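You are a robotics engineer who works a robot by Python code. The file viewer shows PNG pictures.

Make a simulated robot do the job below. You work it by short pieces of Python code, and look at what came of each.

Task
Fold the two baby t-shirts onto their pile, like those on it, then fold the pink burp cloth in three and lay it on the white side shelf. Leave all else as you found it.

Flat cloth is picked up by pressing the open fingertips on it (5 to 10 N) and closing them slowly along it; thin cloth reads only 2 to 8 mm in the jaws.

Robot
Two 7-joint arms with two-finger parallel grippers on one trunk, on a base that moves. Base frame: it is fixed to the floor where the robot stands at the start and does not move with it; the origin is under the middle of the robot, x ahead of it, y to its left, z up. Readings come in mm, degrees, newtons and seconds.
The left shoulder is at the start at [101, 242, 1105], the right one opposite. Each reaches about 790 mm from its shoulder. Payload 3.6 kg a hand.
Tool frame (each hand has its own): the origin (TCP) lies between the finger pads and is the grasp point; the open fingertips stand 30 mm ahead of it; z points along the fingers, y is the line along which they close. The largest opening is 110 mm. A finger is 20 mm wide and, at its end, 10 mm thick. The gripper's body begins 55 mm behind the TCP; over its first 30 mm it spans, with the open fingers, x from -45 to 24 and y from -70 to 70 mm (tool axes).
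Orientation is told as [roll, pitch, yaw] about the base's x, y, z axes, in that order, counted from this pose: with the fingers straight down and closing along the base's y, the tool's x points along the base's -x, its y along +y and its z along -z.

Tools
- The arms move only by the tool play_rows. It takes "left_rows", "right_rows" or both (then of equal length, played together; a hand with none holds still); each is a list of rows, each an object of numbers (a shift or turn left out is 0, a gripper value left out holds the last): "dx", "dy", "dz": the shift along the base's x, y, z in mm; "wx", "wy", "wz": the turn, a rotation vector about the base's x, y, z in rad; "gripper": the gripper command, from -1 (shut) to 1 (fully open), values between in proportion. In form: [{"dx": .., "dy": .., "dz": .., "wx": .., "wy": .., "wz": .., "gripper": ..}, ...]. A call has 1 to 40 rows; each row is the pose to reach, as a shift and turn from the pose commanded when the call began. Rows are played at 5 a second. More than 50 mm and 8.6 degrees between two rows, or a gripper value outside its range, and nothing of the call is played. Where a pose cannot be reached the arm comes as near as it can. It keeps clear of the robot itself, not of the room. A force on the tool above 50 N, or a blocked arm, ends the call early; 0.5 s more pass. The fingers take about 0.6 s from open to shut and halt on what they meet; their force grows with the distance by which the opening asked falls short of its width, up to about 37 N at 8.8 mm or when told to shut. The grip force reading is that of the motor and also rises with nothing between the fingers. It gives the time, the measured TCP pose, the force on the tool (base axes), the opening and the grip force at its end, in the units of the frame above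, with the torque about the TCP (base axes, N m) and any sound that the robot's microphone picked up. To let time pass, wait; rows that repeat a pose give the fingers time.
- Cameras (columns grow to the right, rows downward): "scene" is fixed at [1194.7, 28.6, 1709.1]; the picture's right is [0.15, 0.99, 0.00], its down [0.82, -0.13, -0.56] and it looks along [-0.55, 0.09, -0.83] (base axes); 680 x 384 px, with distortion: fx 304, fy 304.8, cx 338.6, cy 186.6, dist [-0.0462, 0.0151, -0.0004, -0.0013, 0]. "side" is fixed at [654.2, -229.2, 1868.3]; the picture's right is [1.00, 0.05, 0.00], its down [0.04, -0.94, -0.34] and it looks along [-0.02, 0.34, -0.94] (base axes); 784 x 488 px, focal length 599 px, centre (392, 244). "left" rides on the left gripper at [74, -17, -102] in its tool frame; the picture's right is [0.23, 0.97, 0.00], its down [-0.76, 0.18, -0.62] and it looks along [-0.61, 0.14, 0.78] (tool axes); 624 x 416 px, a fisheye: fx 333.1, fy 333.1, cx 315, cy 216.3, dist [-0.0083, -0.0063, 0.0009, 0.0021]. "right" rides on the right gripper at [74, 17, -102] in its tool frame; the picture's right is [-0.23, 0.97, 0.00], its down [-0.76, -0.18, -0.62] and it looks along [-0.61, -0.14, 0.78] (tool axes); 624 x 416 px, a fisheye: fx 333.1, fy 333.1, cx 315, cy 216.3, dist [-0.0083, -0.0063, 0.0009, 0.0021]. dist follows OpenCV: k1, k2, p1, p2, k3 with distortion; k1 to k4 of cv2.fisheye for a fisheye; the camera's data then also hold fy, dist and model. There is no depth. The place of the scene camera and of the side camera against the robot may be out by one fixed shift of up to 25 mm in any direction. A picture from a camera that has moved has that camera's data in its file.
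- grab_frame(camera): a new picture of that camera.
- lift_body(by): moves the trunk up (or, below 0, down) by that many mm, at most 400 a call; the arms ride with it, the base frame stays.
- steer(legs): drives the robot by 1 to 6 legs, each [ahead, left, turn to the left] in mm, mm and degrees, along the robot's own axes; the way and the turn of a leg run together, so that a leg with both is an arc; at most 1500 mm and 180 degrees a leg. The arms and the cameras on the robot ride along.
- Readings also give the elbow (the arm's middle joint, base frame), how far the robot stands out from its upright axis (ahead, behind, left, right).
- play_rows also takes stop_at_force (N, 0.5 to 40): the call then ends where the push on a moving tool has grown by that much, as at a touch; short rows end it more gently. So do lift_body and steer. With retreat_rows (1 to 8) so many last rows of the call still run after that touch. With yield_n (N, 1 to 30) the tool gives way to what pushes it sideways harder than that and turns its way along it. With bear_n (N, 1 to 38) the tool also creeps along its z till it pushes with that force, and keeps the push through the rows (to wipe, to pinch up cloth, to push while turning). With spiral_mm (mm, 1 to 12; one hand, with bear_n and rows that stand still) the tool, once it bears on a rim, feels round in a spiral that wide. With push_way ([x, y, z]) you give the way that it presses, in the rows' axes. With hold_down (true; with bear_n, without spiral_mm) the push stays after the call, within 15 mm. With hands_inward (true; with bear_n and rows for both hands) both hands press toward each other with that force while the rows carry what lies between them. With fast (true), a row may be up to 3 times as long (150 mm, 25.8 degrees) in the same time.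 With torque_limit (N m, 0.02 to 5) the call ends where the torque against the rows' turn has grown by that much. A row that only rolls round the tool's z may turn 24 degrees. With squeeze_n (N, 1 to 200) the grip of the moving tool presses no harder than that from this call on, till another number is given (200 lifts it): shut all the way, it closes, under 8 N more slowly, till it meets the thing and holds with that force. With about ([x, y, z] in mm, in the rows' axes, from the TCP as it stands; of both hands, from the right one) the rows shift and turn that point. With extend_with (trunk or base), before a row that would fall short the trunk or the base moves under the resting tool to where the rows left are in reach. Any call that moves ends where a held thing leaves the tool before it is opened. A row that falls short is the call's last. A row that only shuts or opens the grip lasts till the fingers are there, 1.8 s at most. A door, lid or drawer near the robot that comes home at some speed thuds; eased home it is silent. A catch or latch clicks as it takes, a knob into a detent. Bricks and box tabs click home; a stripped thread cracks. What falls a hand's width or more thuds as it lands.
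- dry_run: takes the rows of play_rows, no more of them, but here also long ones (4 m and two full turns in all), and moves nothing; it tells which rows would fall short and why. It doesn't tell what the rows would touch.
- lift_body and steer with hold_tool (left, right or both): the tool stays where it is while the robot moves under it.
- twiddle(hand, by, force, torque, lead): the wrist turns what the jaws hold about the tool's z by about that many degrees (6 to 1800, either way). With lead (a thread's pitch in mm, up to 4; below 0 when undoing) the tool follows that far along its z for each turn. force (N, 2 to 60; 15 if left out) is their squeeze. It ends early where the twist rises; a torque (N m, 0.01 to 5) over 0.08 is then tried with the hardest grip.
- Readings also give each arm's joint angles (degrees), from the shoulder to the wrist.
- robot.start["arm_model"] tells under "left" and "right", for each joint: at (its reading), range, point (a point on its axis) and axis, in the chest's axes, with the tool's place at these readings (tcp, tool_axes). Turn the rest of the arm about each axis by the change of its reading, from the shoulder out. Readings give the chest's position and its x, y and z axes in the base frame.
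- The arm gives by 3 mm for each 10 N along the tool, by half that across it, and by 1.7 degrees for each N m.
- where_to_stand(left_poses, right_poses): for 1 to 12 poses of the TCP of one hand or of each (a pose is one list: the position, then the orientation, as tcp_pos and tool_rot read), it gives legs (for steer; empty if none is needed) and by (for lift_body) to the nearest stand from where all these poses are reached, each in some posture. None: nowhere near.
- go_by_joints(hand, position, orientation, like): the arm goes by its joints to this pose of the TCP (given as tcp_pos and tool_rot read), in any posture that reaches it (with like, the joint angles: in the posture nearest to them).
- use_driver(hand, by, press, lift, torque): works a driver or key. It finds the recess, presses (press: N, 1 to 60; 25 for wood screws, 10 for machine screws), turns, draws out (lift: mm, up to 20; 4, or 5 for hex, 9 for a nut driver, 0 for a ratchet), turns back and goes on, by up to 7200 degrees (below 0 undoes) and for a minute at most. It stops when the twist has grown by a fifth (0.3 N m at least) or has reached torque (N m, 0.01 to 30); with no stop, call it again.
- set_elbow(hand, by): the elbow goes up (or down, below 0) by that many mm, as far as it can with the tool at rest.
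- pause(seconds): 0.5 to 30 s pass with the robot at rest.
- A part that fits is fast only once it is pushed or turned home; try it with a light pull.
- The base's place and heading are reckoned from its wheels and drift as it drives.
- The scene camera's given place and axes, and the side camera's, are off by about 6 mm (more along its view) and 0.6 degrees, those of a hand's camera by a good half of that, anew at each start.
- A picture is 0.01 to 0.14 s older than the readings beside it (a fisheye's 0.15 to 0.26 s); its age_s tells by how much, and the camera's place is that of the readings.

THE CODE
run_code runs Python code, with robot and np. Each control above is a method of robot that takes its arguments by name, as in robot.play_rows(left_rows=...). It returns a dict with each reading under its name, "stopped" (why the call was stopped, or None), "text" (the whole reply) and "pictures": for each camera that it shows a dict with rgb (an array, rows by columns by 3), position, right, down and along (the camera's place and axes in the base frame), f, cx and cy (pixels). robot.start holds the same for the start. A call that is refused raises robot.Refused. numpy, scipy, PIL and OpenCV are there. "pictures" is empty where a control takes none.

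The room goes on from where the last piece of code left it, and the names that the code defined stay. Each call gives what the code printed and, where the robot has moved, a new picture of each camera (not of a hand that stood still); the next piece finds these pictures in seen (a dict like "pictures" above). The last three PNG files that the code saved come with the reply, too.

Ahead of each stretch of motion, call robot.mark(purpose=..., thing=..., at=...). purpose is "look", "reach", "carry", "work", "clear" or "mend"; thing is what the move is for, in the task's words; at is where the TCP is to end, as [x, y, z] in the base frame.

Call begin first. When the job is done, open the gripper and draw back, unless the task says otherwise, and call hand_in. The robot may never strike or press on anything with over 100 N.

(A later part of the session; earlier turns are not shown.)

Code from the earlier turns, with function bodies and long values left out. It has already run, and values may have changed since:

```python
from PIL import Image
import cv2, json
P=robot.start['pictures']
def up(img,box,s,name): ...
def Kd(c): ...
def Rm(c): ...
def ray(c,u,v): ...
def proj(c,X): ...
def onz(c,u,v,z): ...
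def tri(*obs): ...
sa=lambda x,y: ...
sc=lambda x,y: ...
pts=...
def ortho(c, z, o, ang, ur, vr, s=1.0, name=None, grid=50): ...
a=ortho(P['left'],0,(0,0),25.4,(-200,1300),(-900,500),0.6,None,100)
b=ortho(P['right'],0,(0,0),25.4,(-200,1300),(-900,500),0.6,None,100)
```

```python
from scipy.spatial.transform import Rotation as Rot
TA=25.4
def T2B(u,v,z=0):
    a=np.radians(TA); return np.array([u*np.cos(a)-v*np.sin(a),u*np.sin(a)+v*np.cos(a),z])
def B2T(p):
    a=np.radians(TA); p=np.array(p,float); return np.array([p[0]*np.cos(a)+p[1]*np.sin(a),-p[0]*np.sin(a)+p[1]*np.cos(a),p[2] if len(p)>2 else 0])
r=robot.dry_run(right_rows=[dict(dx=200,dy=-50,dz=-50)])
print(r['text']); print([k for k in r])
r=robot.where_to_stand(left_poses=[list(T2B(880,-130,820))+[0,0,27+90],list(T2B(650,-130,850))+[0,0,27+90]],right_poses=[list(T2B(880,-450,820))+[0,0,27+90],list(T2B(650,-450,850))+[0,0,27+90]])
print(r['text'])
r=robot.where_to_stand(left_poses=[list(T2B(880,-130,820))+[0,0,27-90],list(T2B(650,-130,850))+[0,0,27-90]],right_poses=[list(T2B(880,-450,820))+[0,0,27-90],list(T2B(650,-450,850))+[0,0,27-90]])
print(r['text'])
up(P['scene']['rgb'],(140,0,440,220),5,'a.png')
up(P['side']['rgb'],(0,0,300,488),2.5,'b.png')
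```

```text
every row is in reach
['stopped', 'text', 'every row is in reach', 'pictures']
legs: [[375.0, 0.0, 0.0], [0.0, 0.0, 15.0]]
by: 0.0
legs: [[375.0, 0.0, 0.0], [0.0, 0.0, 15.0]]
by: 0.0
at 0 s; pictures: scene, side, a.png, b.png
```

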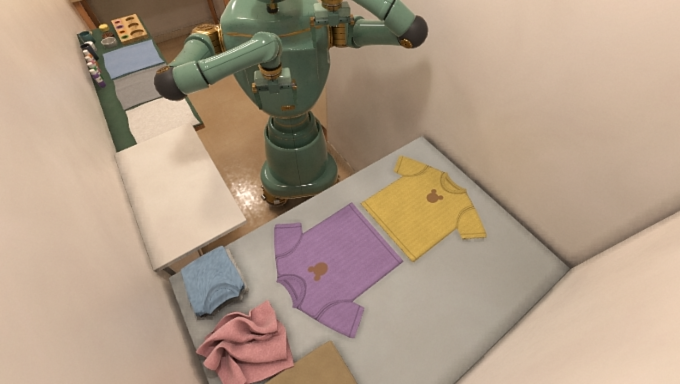

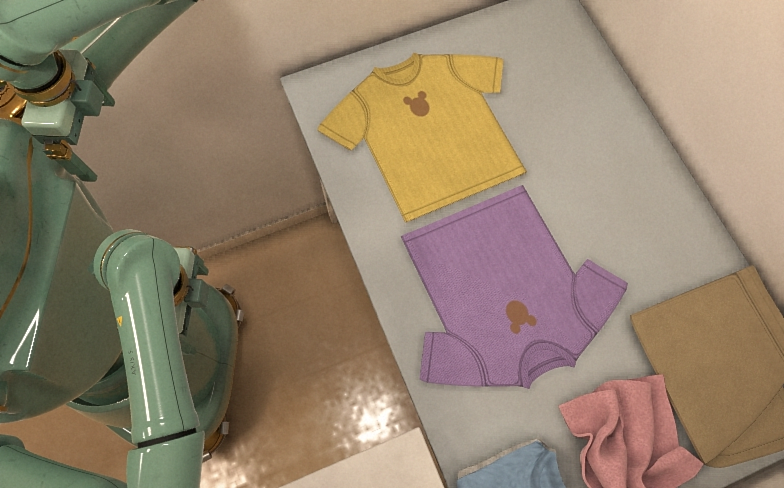

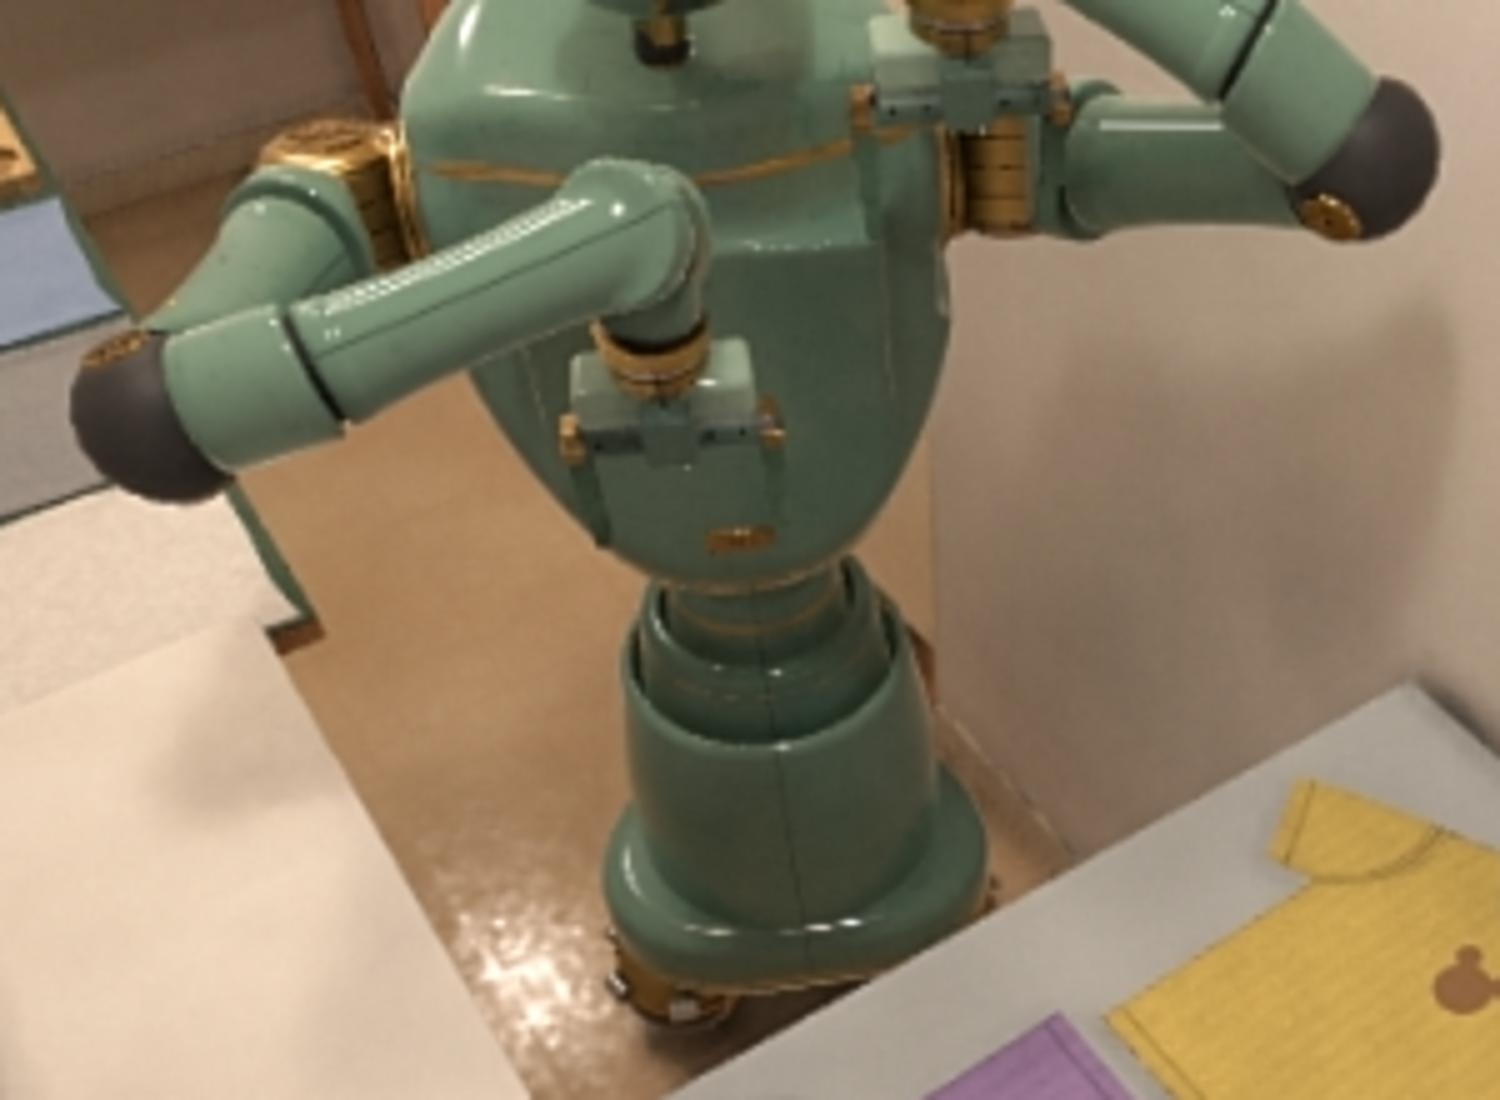

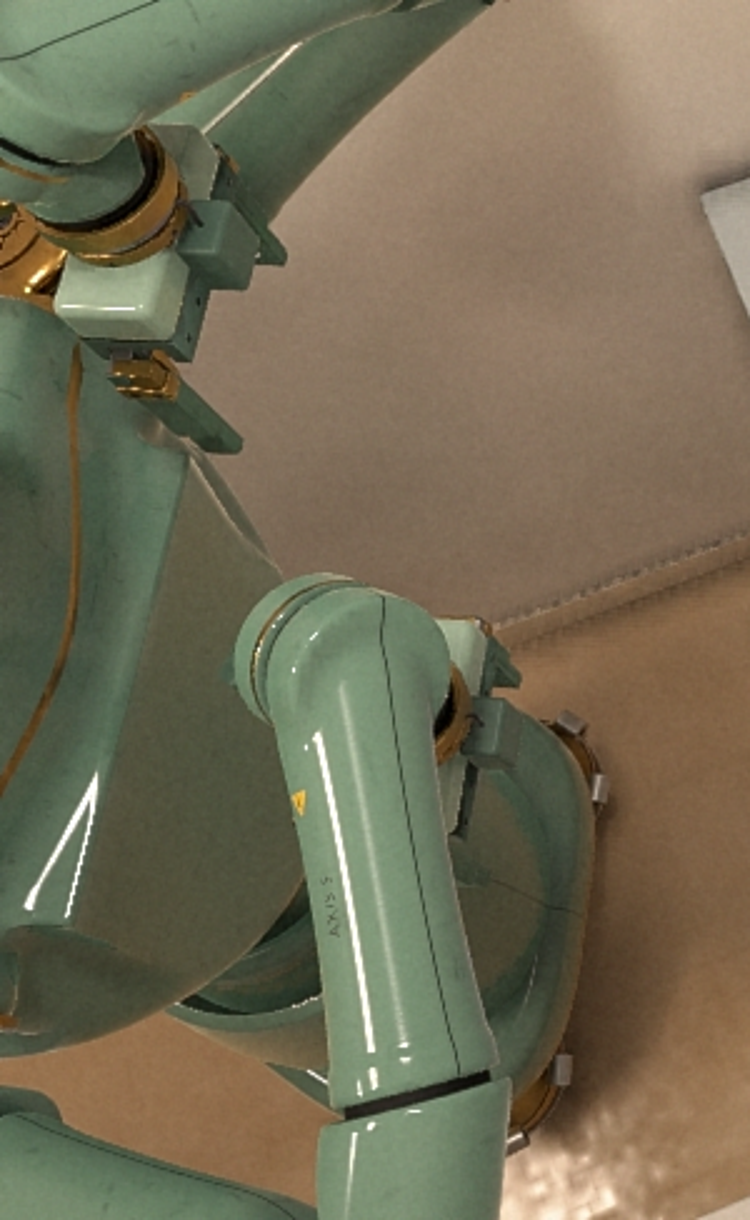

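```python
AM=robot.start['arm_model']
R0=np.diag([-1.,1,-1])
def rpy2R(r): return Rot.from_euler('xyz',r,degrees=True).as_matrix()@R0
def R2rpy(R): return Rot.from_matrix(R@R0).as_euler('xyz',degrees=True)
def rod(a,t):
    K=np.array([[0,-a[2],a[1]],[a[2],0,-a[0]],[-a[1],a[0],0]]); return np.eye(3)+np.sin(t)*K+(1-np.cos(t))*K@K
def fk(h,q):
    m=AM[h]; R=np.eye(3); t=np.zeros(3); ps=[];ax=[]
    for i in range(7):
        a=np.array(m['axis'][i]); a=a/np.linalg.norm(a); p=np.array(m['point'][i])
        ps.append(R@p+t); ax.append(R@a)
        Ri=rod(a,np.radians(q[i]-m['at'][i])); t=R@(p-Ri@p)+t; R=R@Ri
    return R@np.array(m['tcp'])+t, R@np.array(m['tool_axes']).T, np.array(ps), np.array(ax)
def chest(rd): return np.array(rd['chest position'],float),np.array(rd['chest axes'],float).T
def chest_at(u,v,hd):
    c,Rc=chest(robot.start); Rz=rod([0,0,1],np.radians(hd)); return T2B(u,v)+Rz@c,Rz@Rc
def swivel(h,ps,Rc):
    s,e,w=ps[1],ps[3],ps[5]; n=(w-s)/np.linalg.norm(w-s); d=Rc.T@np.array([0,0,-1.]); d=d-n*(d@n); d/=np.linalg.norm(d)
    o=np.cross(n,d)*(1 if h=='left' else -1); x=e-s
    return np.degrees(np.arctan2(x@o,x@d))   # 0 = down, 90 = outward
def ik(h,p,R,ch,q0,sw=None,n=60):
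    c,Rc=ch; pt=Rc.T@(p-c); Rt=Rc.T@R; q=np.array(q0,float); lim=np.array(AM[h]['range'])
    for it in range(n):
        x,Rx,ps,ax=fk(h,q)
        e=np.r_[(pt-x)/200,Rot.from_matrix(Rt@Rx.T).as_rotvec()]
        J=np.vstack([np.cross(ax,x-ps).T/200,ax.T])
        if sw is not None:
            s0=swivel(h,ps,Rc); g=np.zeros(7)
            for j in range(4):
                qq=q.copy(); qq[j]+=.1; g[j]=(swivel(h,fk(h,qq)[2],Rc)-s0)/.1
            J=np.vstack([J,.3*g]); e=np.r_[e,.3*np.radians(sw-s0)]
        if np.linalg.norm(e)<1e-3: break
        dq=J.T@np.linalg.solve(J@J.T+1e-3*np.eye(len(e)),e); dq*=min(1,.3/np.abs(dq).max())
        q=np.clip(q+np.degrees(dq),lim[:,0],lim[:,1])
    x,Rx,ps,ax=fk(h,q)
    return q,np.linalg.norm(pt-x),B2T(Rc@ps[3]+c),swivel(h,ps,Rc)
def RT(yaw=0,tu=0,tv=0):
    # tool orientation in table frame: yaw, then fingers tipped toward +u by tu and toward +v by tv
    return rod([0,0,1],np.radians(TA))@rod([1,0,0],np.radians(tv))@rod([0,1,0],np.radians(-tu))@rod([0,0,1],np.radians(yaw))@R0
S=robot.start
for h in ('left','right'):
    x,Rx,ps,ax=fk(h,S[h+'_joint angles']); c,Rc=chest(S); print(h,Rc@x+c,R2rpy(Rc@Rx),swivel(h,ps,Rc))
ch=chest_at(340,-215,TA)
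for h,poses in (('left',[(875,-135,820,0),(980,-135,1090,0),(650,-135,820,45),(900,215,820,0)]),('right',[(870,-420,820,0),(980,-420,1090,0),(650,-420,820,45),(895,-70,820,0)])):
  for yaw in (90,-90):
    for sw in (45,90):
      q=np.array(S[h+'_joint angles'])
      for (u,v,z,tu) in poses:
        if (u,v,z,tu)==poses[0]: q=ik(h,T2B(u,v,z),RT(yaw/2,tu),ch,q,sw)[0]
        q,e,el,s=ik(h,T2B(u,v,z),RT(yaw,tu),ch,q,sw); print(h,yaw,sw,(u,v,z,tu),q.round(),round(e,1),el.round(),round(s))
```

```text
left [ 214.3  187.9 1151.1] [-0.2 -0.3  0.4] 75.0962001502845
right [ 347.2  -26.2 1017. ] [-0.5  0.4  0. ] 89.0739324672358
left 90 45 (875, -135, 820, 0) [  66.   14.  -50.   89. -164.  148.  -97.] 80.9 [696.  81. 932.] 46
left 90 45 (980, -135, 1090, 0) [ 107.    1.  -43.   46. -164.  164. -141.] 98.6 [ 750.   12. 1150.] 47
left 90 45 (650, -135, 820, 45) [  56.   27.  -66.  144. -164.  164.  -83.] 116.5 [645. 146. 900.] 52
left 90 45 (900, 215, 820, 0) [  54.   43.  -20.   79. -164.  141. -138.] 69.9 [617. 231. 945.] 45
left 90 90 (875, -135, 820, 0) [  94.   22.  -94.   88. -129.   99.  -53.] 0.0 [ 737.  115. 1054.] 90
left 90 90 (980, -135, 1090, 0) [ 120.    1.  -85.   35. -135.  135. -105.] 0.1 [ 739.    2. 1196.] 90
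left 90 90 (650, -135, 820, 45) [  97.    2. -114.  144. -164.  164.  -20.] 114.0 [ 750.    9. 1058.] 94
left 90 90 (900, 215, 820, 0) [  86.   59.  -82.   77. -127.   98. -101.] 0.2 [ 621.  278. 1055.] 90
left -90 45 (875, -135, 820, 0) [  81.   -7.  -64.   52. -164.  164. -172.] 148.6 [ 730.  -38. 1002.] 55
left -90 45 (980, -135, 1090, 0) [ 113.   -9.  -77.   27. -156.  164. -172.] 93.9 [ 738.  -50. 1166.] 81
left -90 45 (650, -135, 820, 45) [  75.    1. -103.  144. -164.  164. -172.] 160.3 [714.   2. 953.] 68
left -90 45 (900, 215, 820, 0) [  80.   29.  -55.   49. -164.  164. -172.] 166.9 [ 708.  157. 1007.] 61
left -90 90 (875, -135, 820, 0) [  94.   22.  -95.   88. -128.   98. -172.] 0.2 [ 737.  116. 1055.] 90
left -90 90 (980, -135, 1090, 0) [ 120.    1.  -86.   36. -134.  135. -172.] 0.8 [ 740.    5. 1196.] 90
left -90 90 (650, -135, 820, 45) [  98.   -6. -121.  144. -164.  164. -172.] 117.8 [ 745.  -33. 1061.] 98
left -90 90 (900, 215, 820, 0) [  87.   59.  -83.   78. -126.   97. -172.] 0.3 [ 620.  279. 1056.] 91
right 90 45 (870, -420, 820, 0) [  76.   16.  -61.   75. -164.  164. -172.] 130.6 [ 720. -518.  976.] 58
right 90 45 (980, -420, 1090, 0) [ 114.    2.  -76.   23. -164.  164. -172.] 72.1 [ 747. -439. 1170.] 78
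right 90 45 (650, -420, 820, 45) [  74.   20. -102.  144. -164.  164. -172.] 131.0 [ 703. -537.  954.] 71
right 90 45 (895, -70, 820, 0) [  86.  -23.  -57.   15. -164.  109. -172.] 105.1 [ 711. -312. 1039.] 49
right 90 90 (870, -420, 820, 0) [  92.   41.  -92.   97. -129.   98. -172.] 0.2 [ 689. -642. 1055.] 90
right 90 90 (980, -420, 1090, 0) [ 121.   21.  -89.   51. -131.  134. -172.] 0.6 [ 729. -539. 1197.] 91
right 90 90 (650, -420, 820, 45) [  98.   10. -129.  144. -164.  164. -172.] 80.5 [ 749. -489. 1061.] 103
right 90 90 (895, -70, 820, 0) [  93.  -23.  -97.   25. -121.   96. -172.] 54.3 [ 712. -308. 1053.] 91
right -90 45 (870, -420, 820, 0) [  58.   30.  -38.   99. -164.  156. -115.] 92.3 [ 654. -595.  922.] 46
right -90 45 (980, -420, 1090, 0) [ 103.   18.  -44.   60. -164.  164. -154.] 86.2 [ 743. -536. 1126.] 47
right -90 45 (650, -420, 820, 45) [   9.   49.  -29.  144. -164.  135.  -67.] 106.2 [ 450. -683.  888.] 55
right -90 45 (895, -70, 820, 0) [  84.  -23.  -57.   23. -164.  108.  -76.] 66.9 [ 708. -312. 1027.] 47
right -90 90 (870, -420, 820, 0) [  92.   41.  -91.   97. -130.   99.  -64.] 0.0 [ 689. -641. 1054.] 90
right -90 90 (980, -420, 1090, 0) [ 121.   20.  -89.   50. -132.  135. -109.] 0.0 [ 729. -538. 1196.] 90
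right -90 90 (650, -420, 820, 45) [  97.   26. -119.  144. -164.  160.  -15.] 73.7 [ 729. -570. 1059.] 98
right -90 90 (895, -70, 820, 0) [  93.  -23.  -97.   22. -121.   97.  -68.] 69.7 [ 712. -308. 1053.] 91
at 0 s; pictures: none, as the robot has not moved
```

```python
robot.mark(purpose='reach',thing='purple baby t-shirt',at=list(T2B(870,-420,900)))
rd=robot.lift_body(by=110)
print(rd['text'])
```

```text
t: 2.9
left_tcp_pos: [213.9, 186.3, 1260.3]
left_tool_rot: [-0.2, -0.4, 0.3]
left_force: [-0.3, -0.3, 0.0]
left_wrist_torque: [0.03, -0.03, 0.0]
left_grip_width: 109.9
left_gripper_force: 0.1
left_joint angles: [118.9, 42.8, -49.4, 135.1, -94.2, 145.5, -128.2]
left_elbow: [283.9, 436.9, 1321.9]
right_tcp_pos: [347.9, -27.8, 1126.5]
right_tool_rot: [-0.4, 0.2, -0.2]
right_force: [0.0, 0.1, -0.2]
right_wrist_torque: [-0.01, 0.01, 0.01]
right_grip_width: 109.9
right_gripper_force: 0.1
right_joint angles: [120.0, 18.7, -93.0, 115.0, -100.3, 103.1, -117.3]
right_elbow: [345.0, -315.0, 1331.1]
the left forearm leant on something, up to 41 N
trunk travel left (down, up): [-329.0, 434.0]
robot x, y, heading: [0.4, 2.6, -0.1]
stands out: [420.0, 310.0, 510.0, 370.0]
chest position: [45.0, -1.0, 1215.9]
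chest axes: [[0.9924, -0.0017, -0.1228], [0.0018, 1.0, 0.0004], [0.1228, -0.0006, 0.9924]]
hardest press of base, trunk or arm so far: 32 N
stops so far: 1
stopped: the arm was blocked (left forearm on something outside, left, 1.33 m up); the commanded pose is now the measured one
at 3 s; hardest press of base, trunk or arm so far: 32 N; pictures: scene, right, left, side
```

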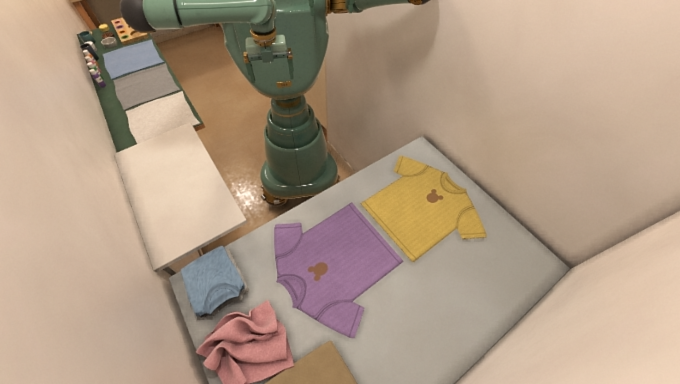

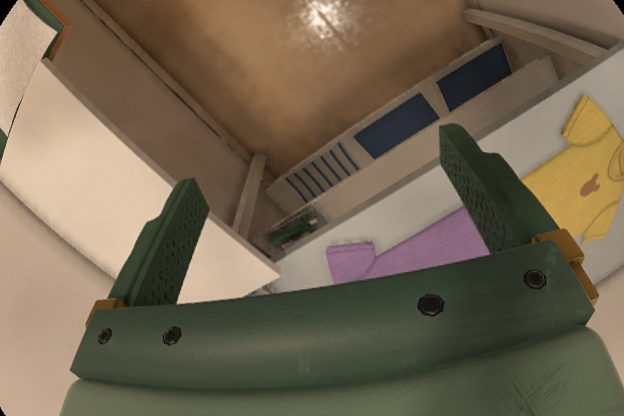

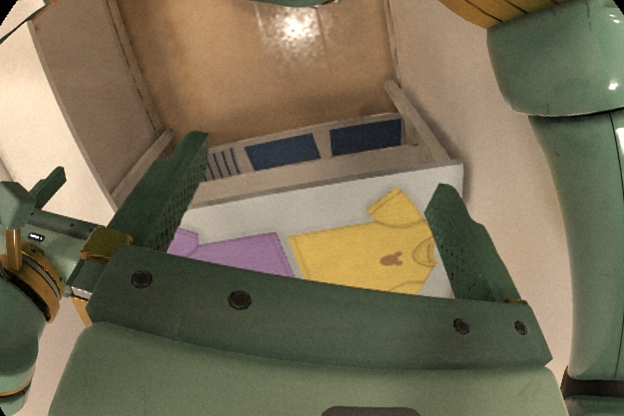

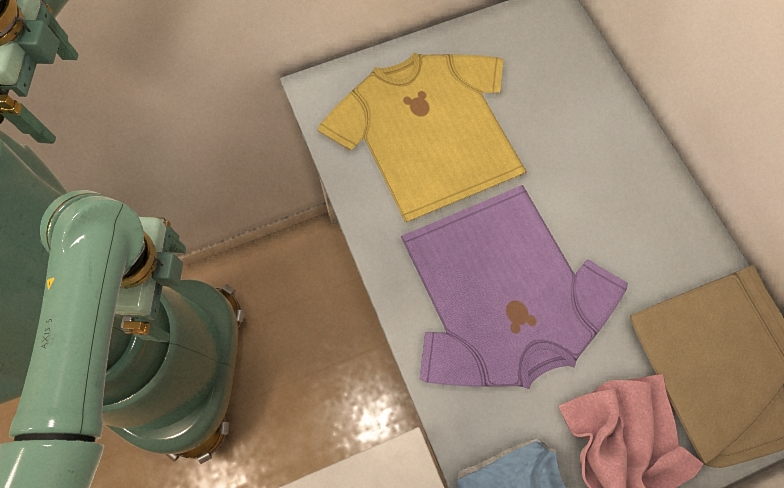

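```python
P1={k:dict(v) for k,v in seen.items()}
ims=[ortho(P1[k],790,(0,0),TA,(300,1000),(-850,400),0.7,None,100) for k in ('left','right','scene','side')]
Image.fromarray(np.vstack([np.hstack(ims[:2]),np.hstack(ims[2:])])).save('a.png')
up(P1['left']['rgb'],(140,130,490,320),4,'b.png')
up(P1['right']['rgb'],(224,60,624,320),4,'c.png')
```

```text
at 3 s; hardest press of base, trunk or arm so far: 32 N; pictures: a.png, b.png, c.png
```

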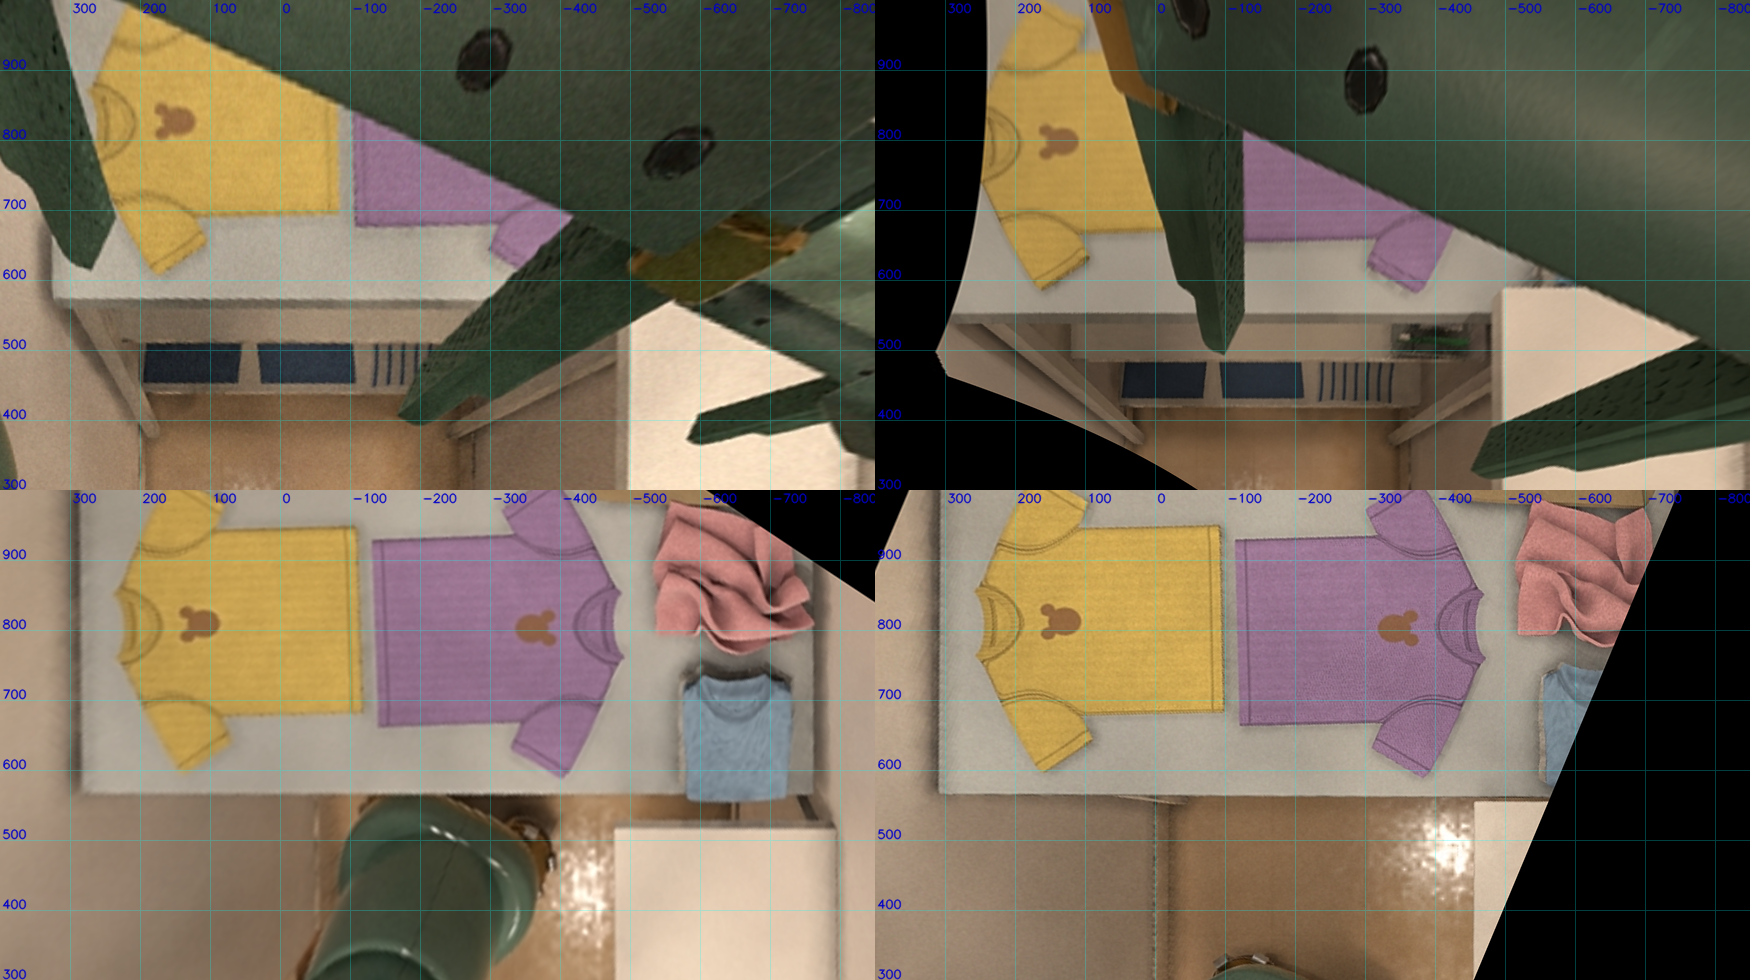

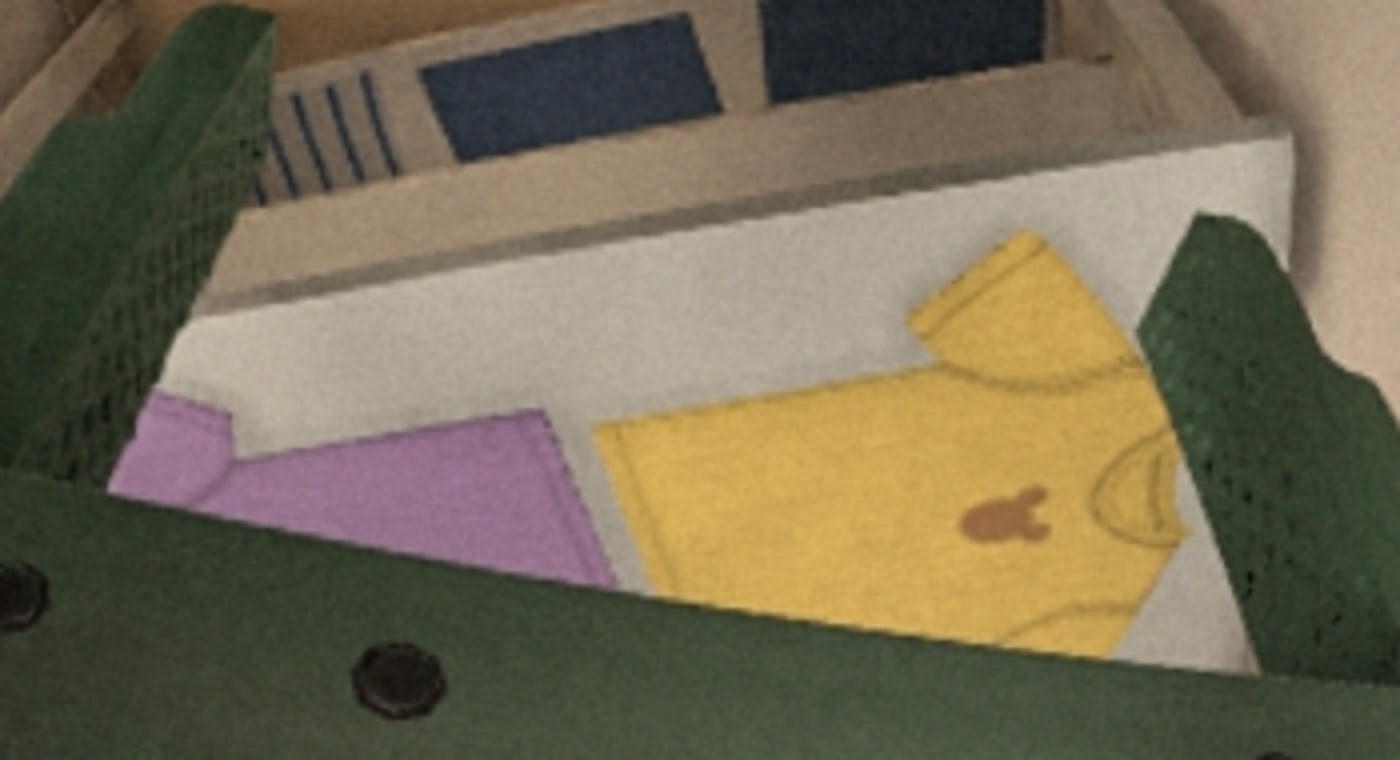

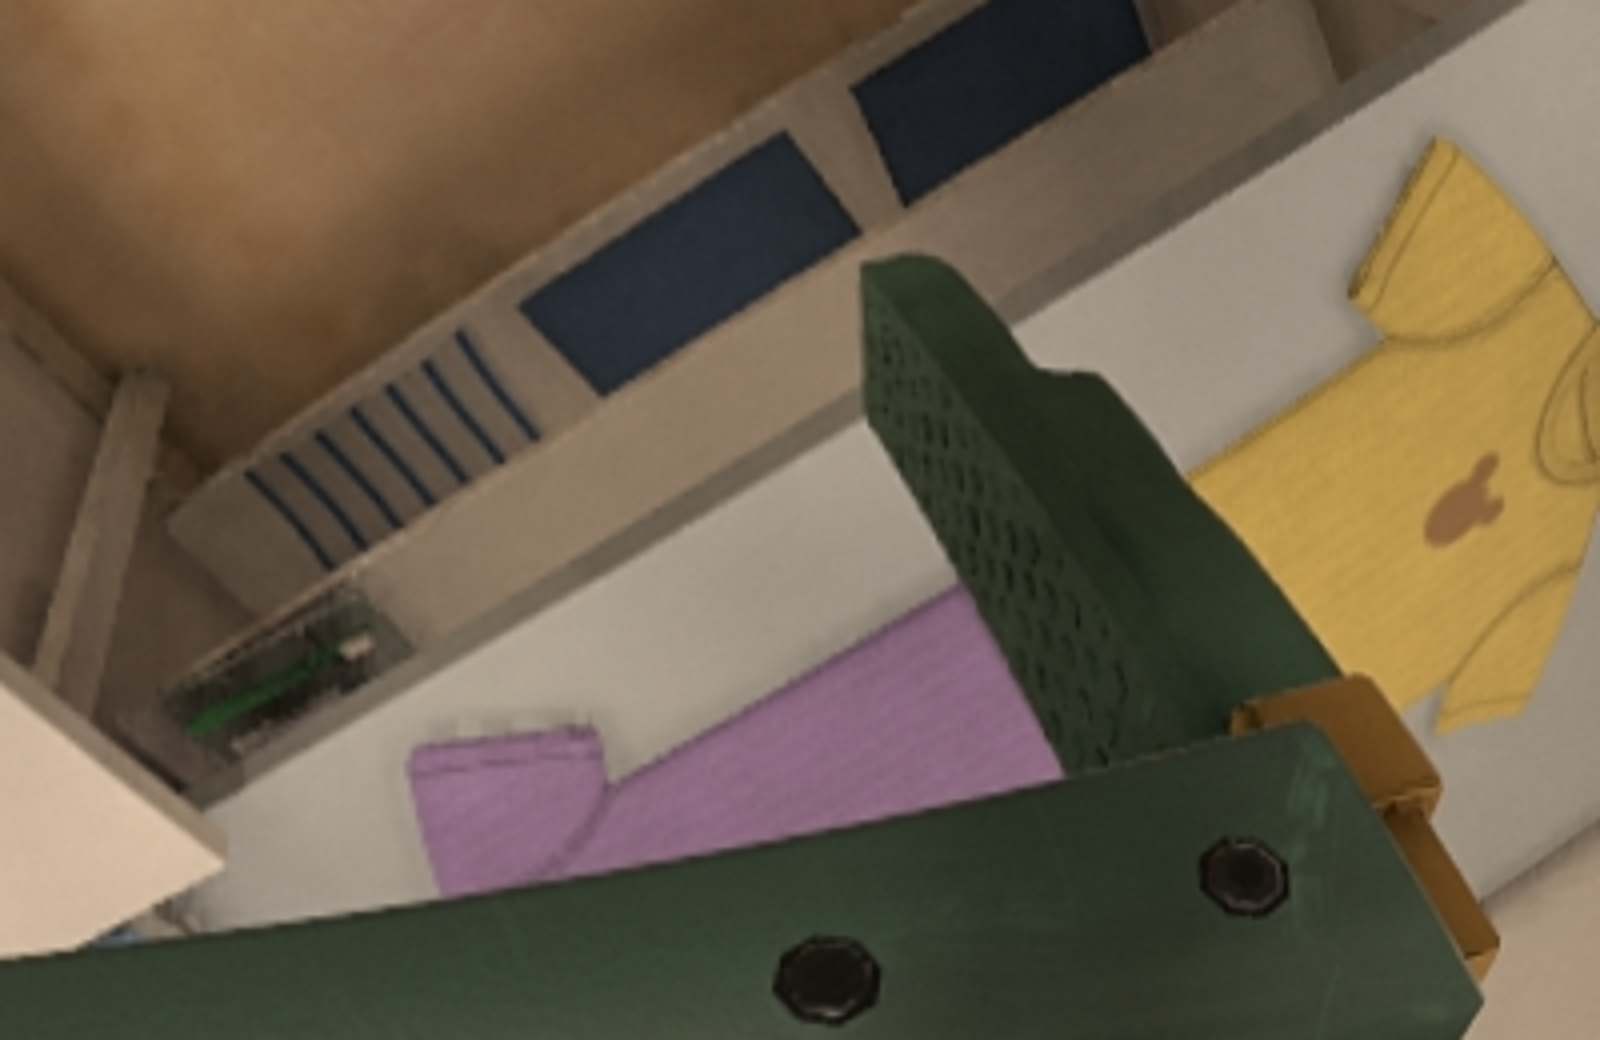

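```python
def show(rd):
    out=[]
    for h in ('left','right'):
        if h+'_tcp_pos' in rd:
            f=B2T(rd[h+'_force'])
            out.append(f"{h}: T{B2T(rd[h+'_tcp_pos'])} rpy{np.array(rd[h+'_tool_rot'])} F{f} w{rd[h+'_grip_width']} gf{rd[h+'_gripper_force']} el{B2T(rd[h+'_elbow']).round()} q{np.array(rd[h+'_joint angles']).round()}")
    print('\n'.join(out))
    known=('left_','right_','t:','trunk travel','chest','stands out','hardest','stops so far')
    print(' | '.join(l for l in rd['text'].split('\n') if not l.startswith(known)), '| chest',B2T(rd['chest position']).round(),'t',rd['t'])
robot.mark(purpose='reach',thing='purple baby t-shirt',at=list(T2B(870,-420,900)))
rd=robot.steer(legs=[[150,0,0],[265,-87,25.5]])
show(rd); print(B2T(list(rd['robot x, y, heading'][:2])+[0]))
```

```text
left: T[ 592.   -17.4 1260.2] rpy[-0.2 -0.4 25.7] F[ 0.   0.  -0.3] w109.9 gf0.1 el[ 662.  233. 1322.] q[ 119.   43.  -49.  135.  -94.  146. -128.]
right: T[ 725.9 -231.2 1126.2] rpy[-0.4  0.2 25.2] F[0.  0.3 0.2] w109.9 gf0.0 el[ 722. -519. 1331.] q[ 120.   19.  -93.  115. -100.  103. -117.]
robot x, y, heading: [426.9, -20.9, 25.2] | chest [ 423. -204. 1216.] t 8.9
[ 376.7 -202.     0. ]
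at 9 s; hardest press of base, trunk or arm so far: 32 N; pictures: scene, right, left, side
```

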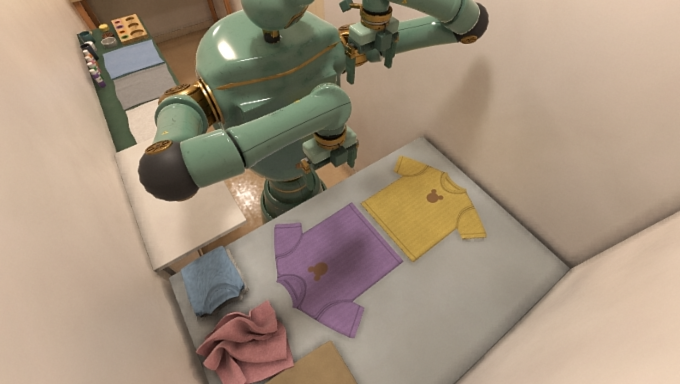

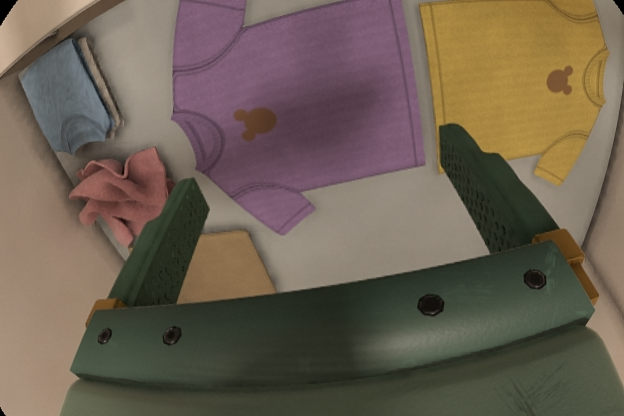

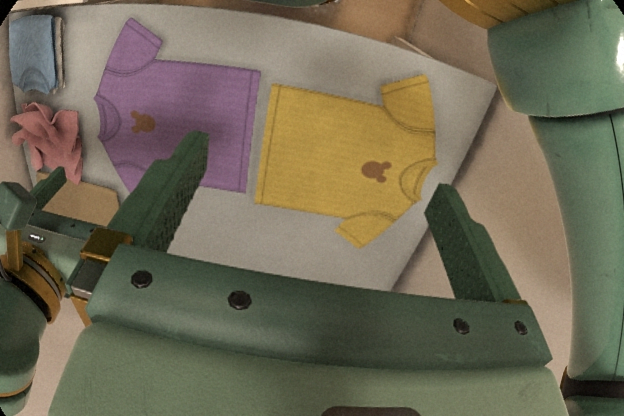

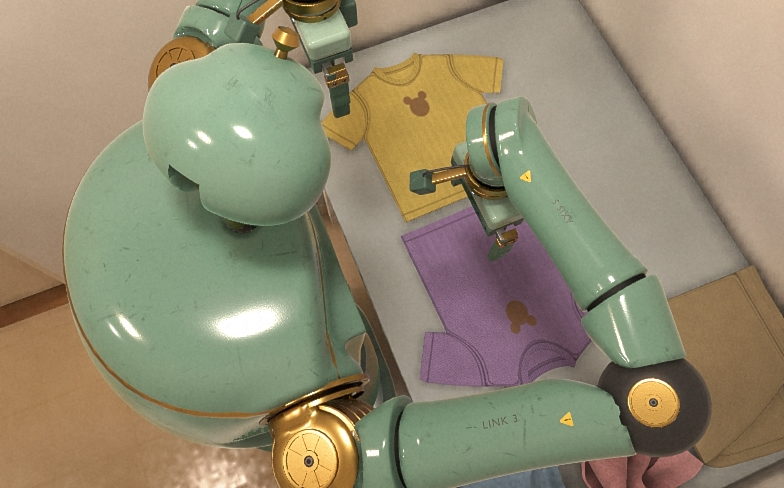

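```python
P2={k:dict(v) for k,v in seen.items()}
ims=[ortho(P2[k],790,(0,0),TA,(500,1150),(-800,350),1.3,None,50) for k in ('left','right')]
Image.fromarray(np.vstack(ims)).save('a.png')
a=cv2.resize(P2['left']['rgb'][0:200,0:130],None,fx=6,fy=6,interpolation=cv2.INTER_CUBIC)
b=cv2.resize(P2['right']['rgb'][30:230,10:190],None,fx=6,fy=6,interpolation=cv2.INTER_CUBIC)
Image.fromarray(np.hstack([a,b])).save('b.png')
```

```text
at 9 s; hardest press of base, trunk or arm so far: 32 N; pictures: a.png, b.png
```

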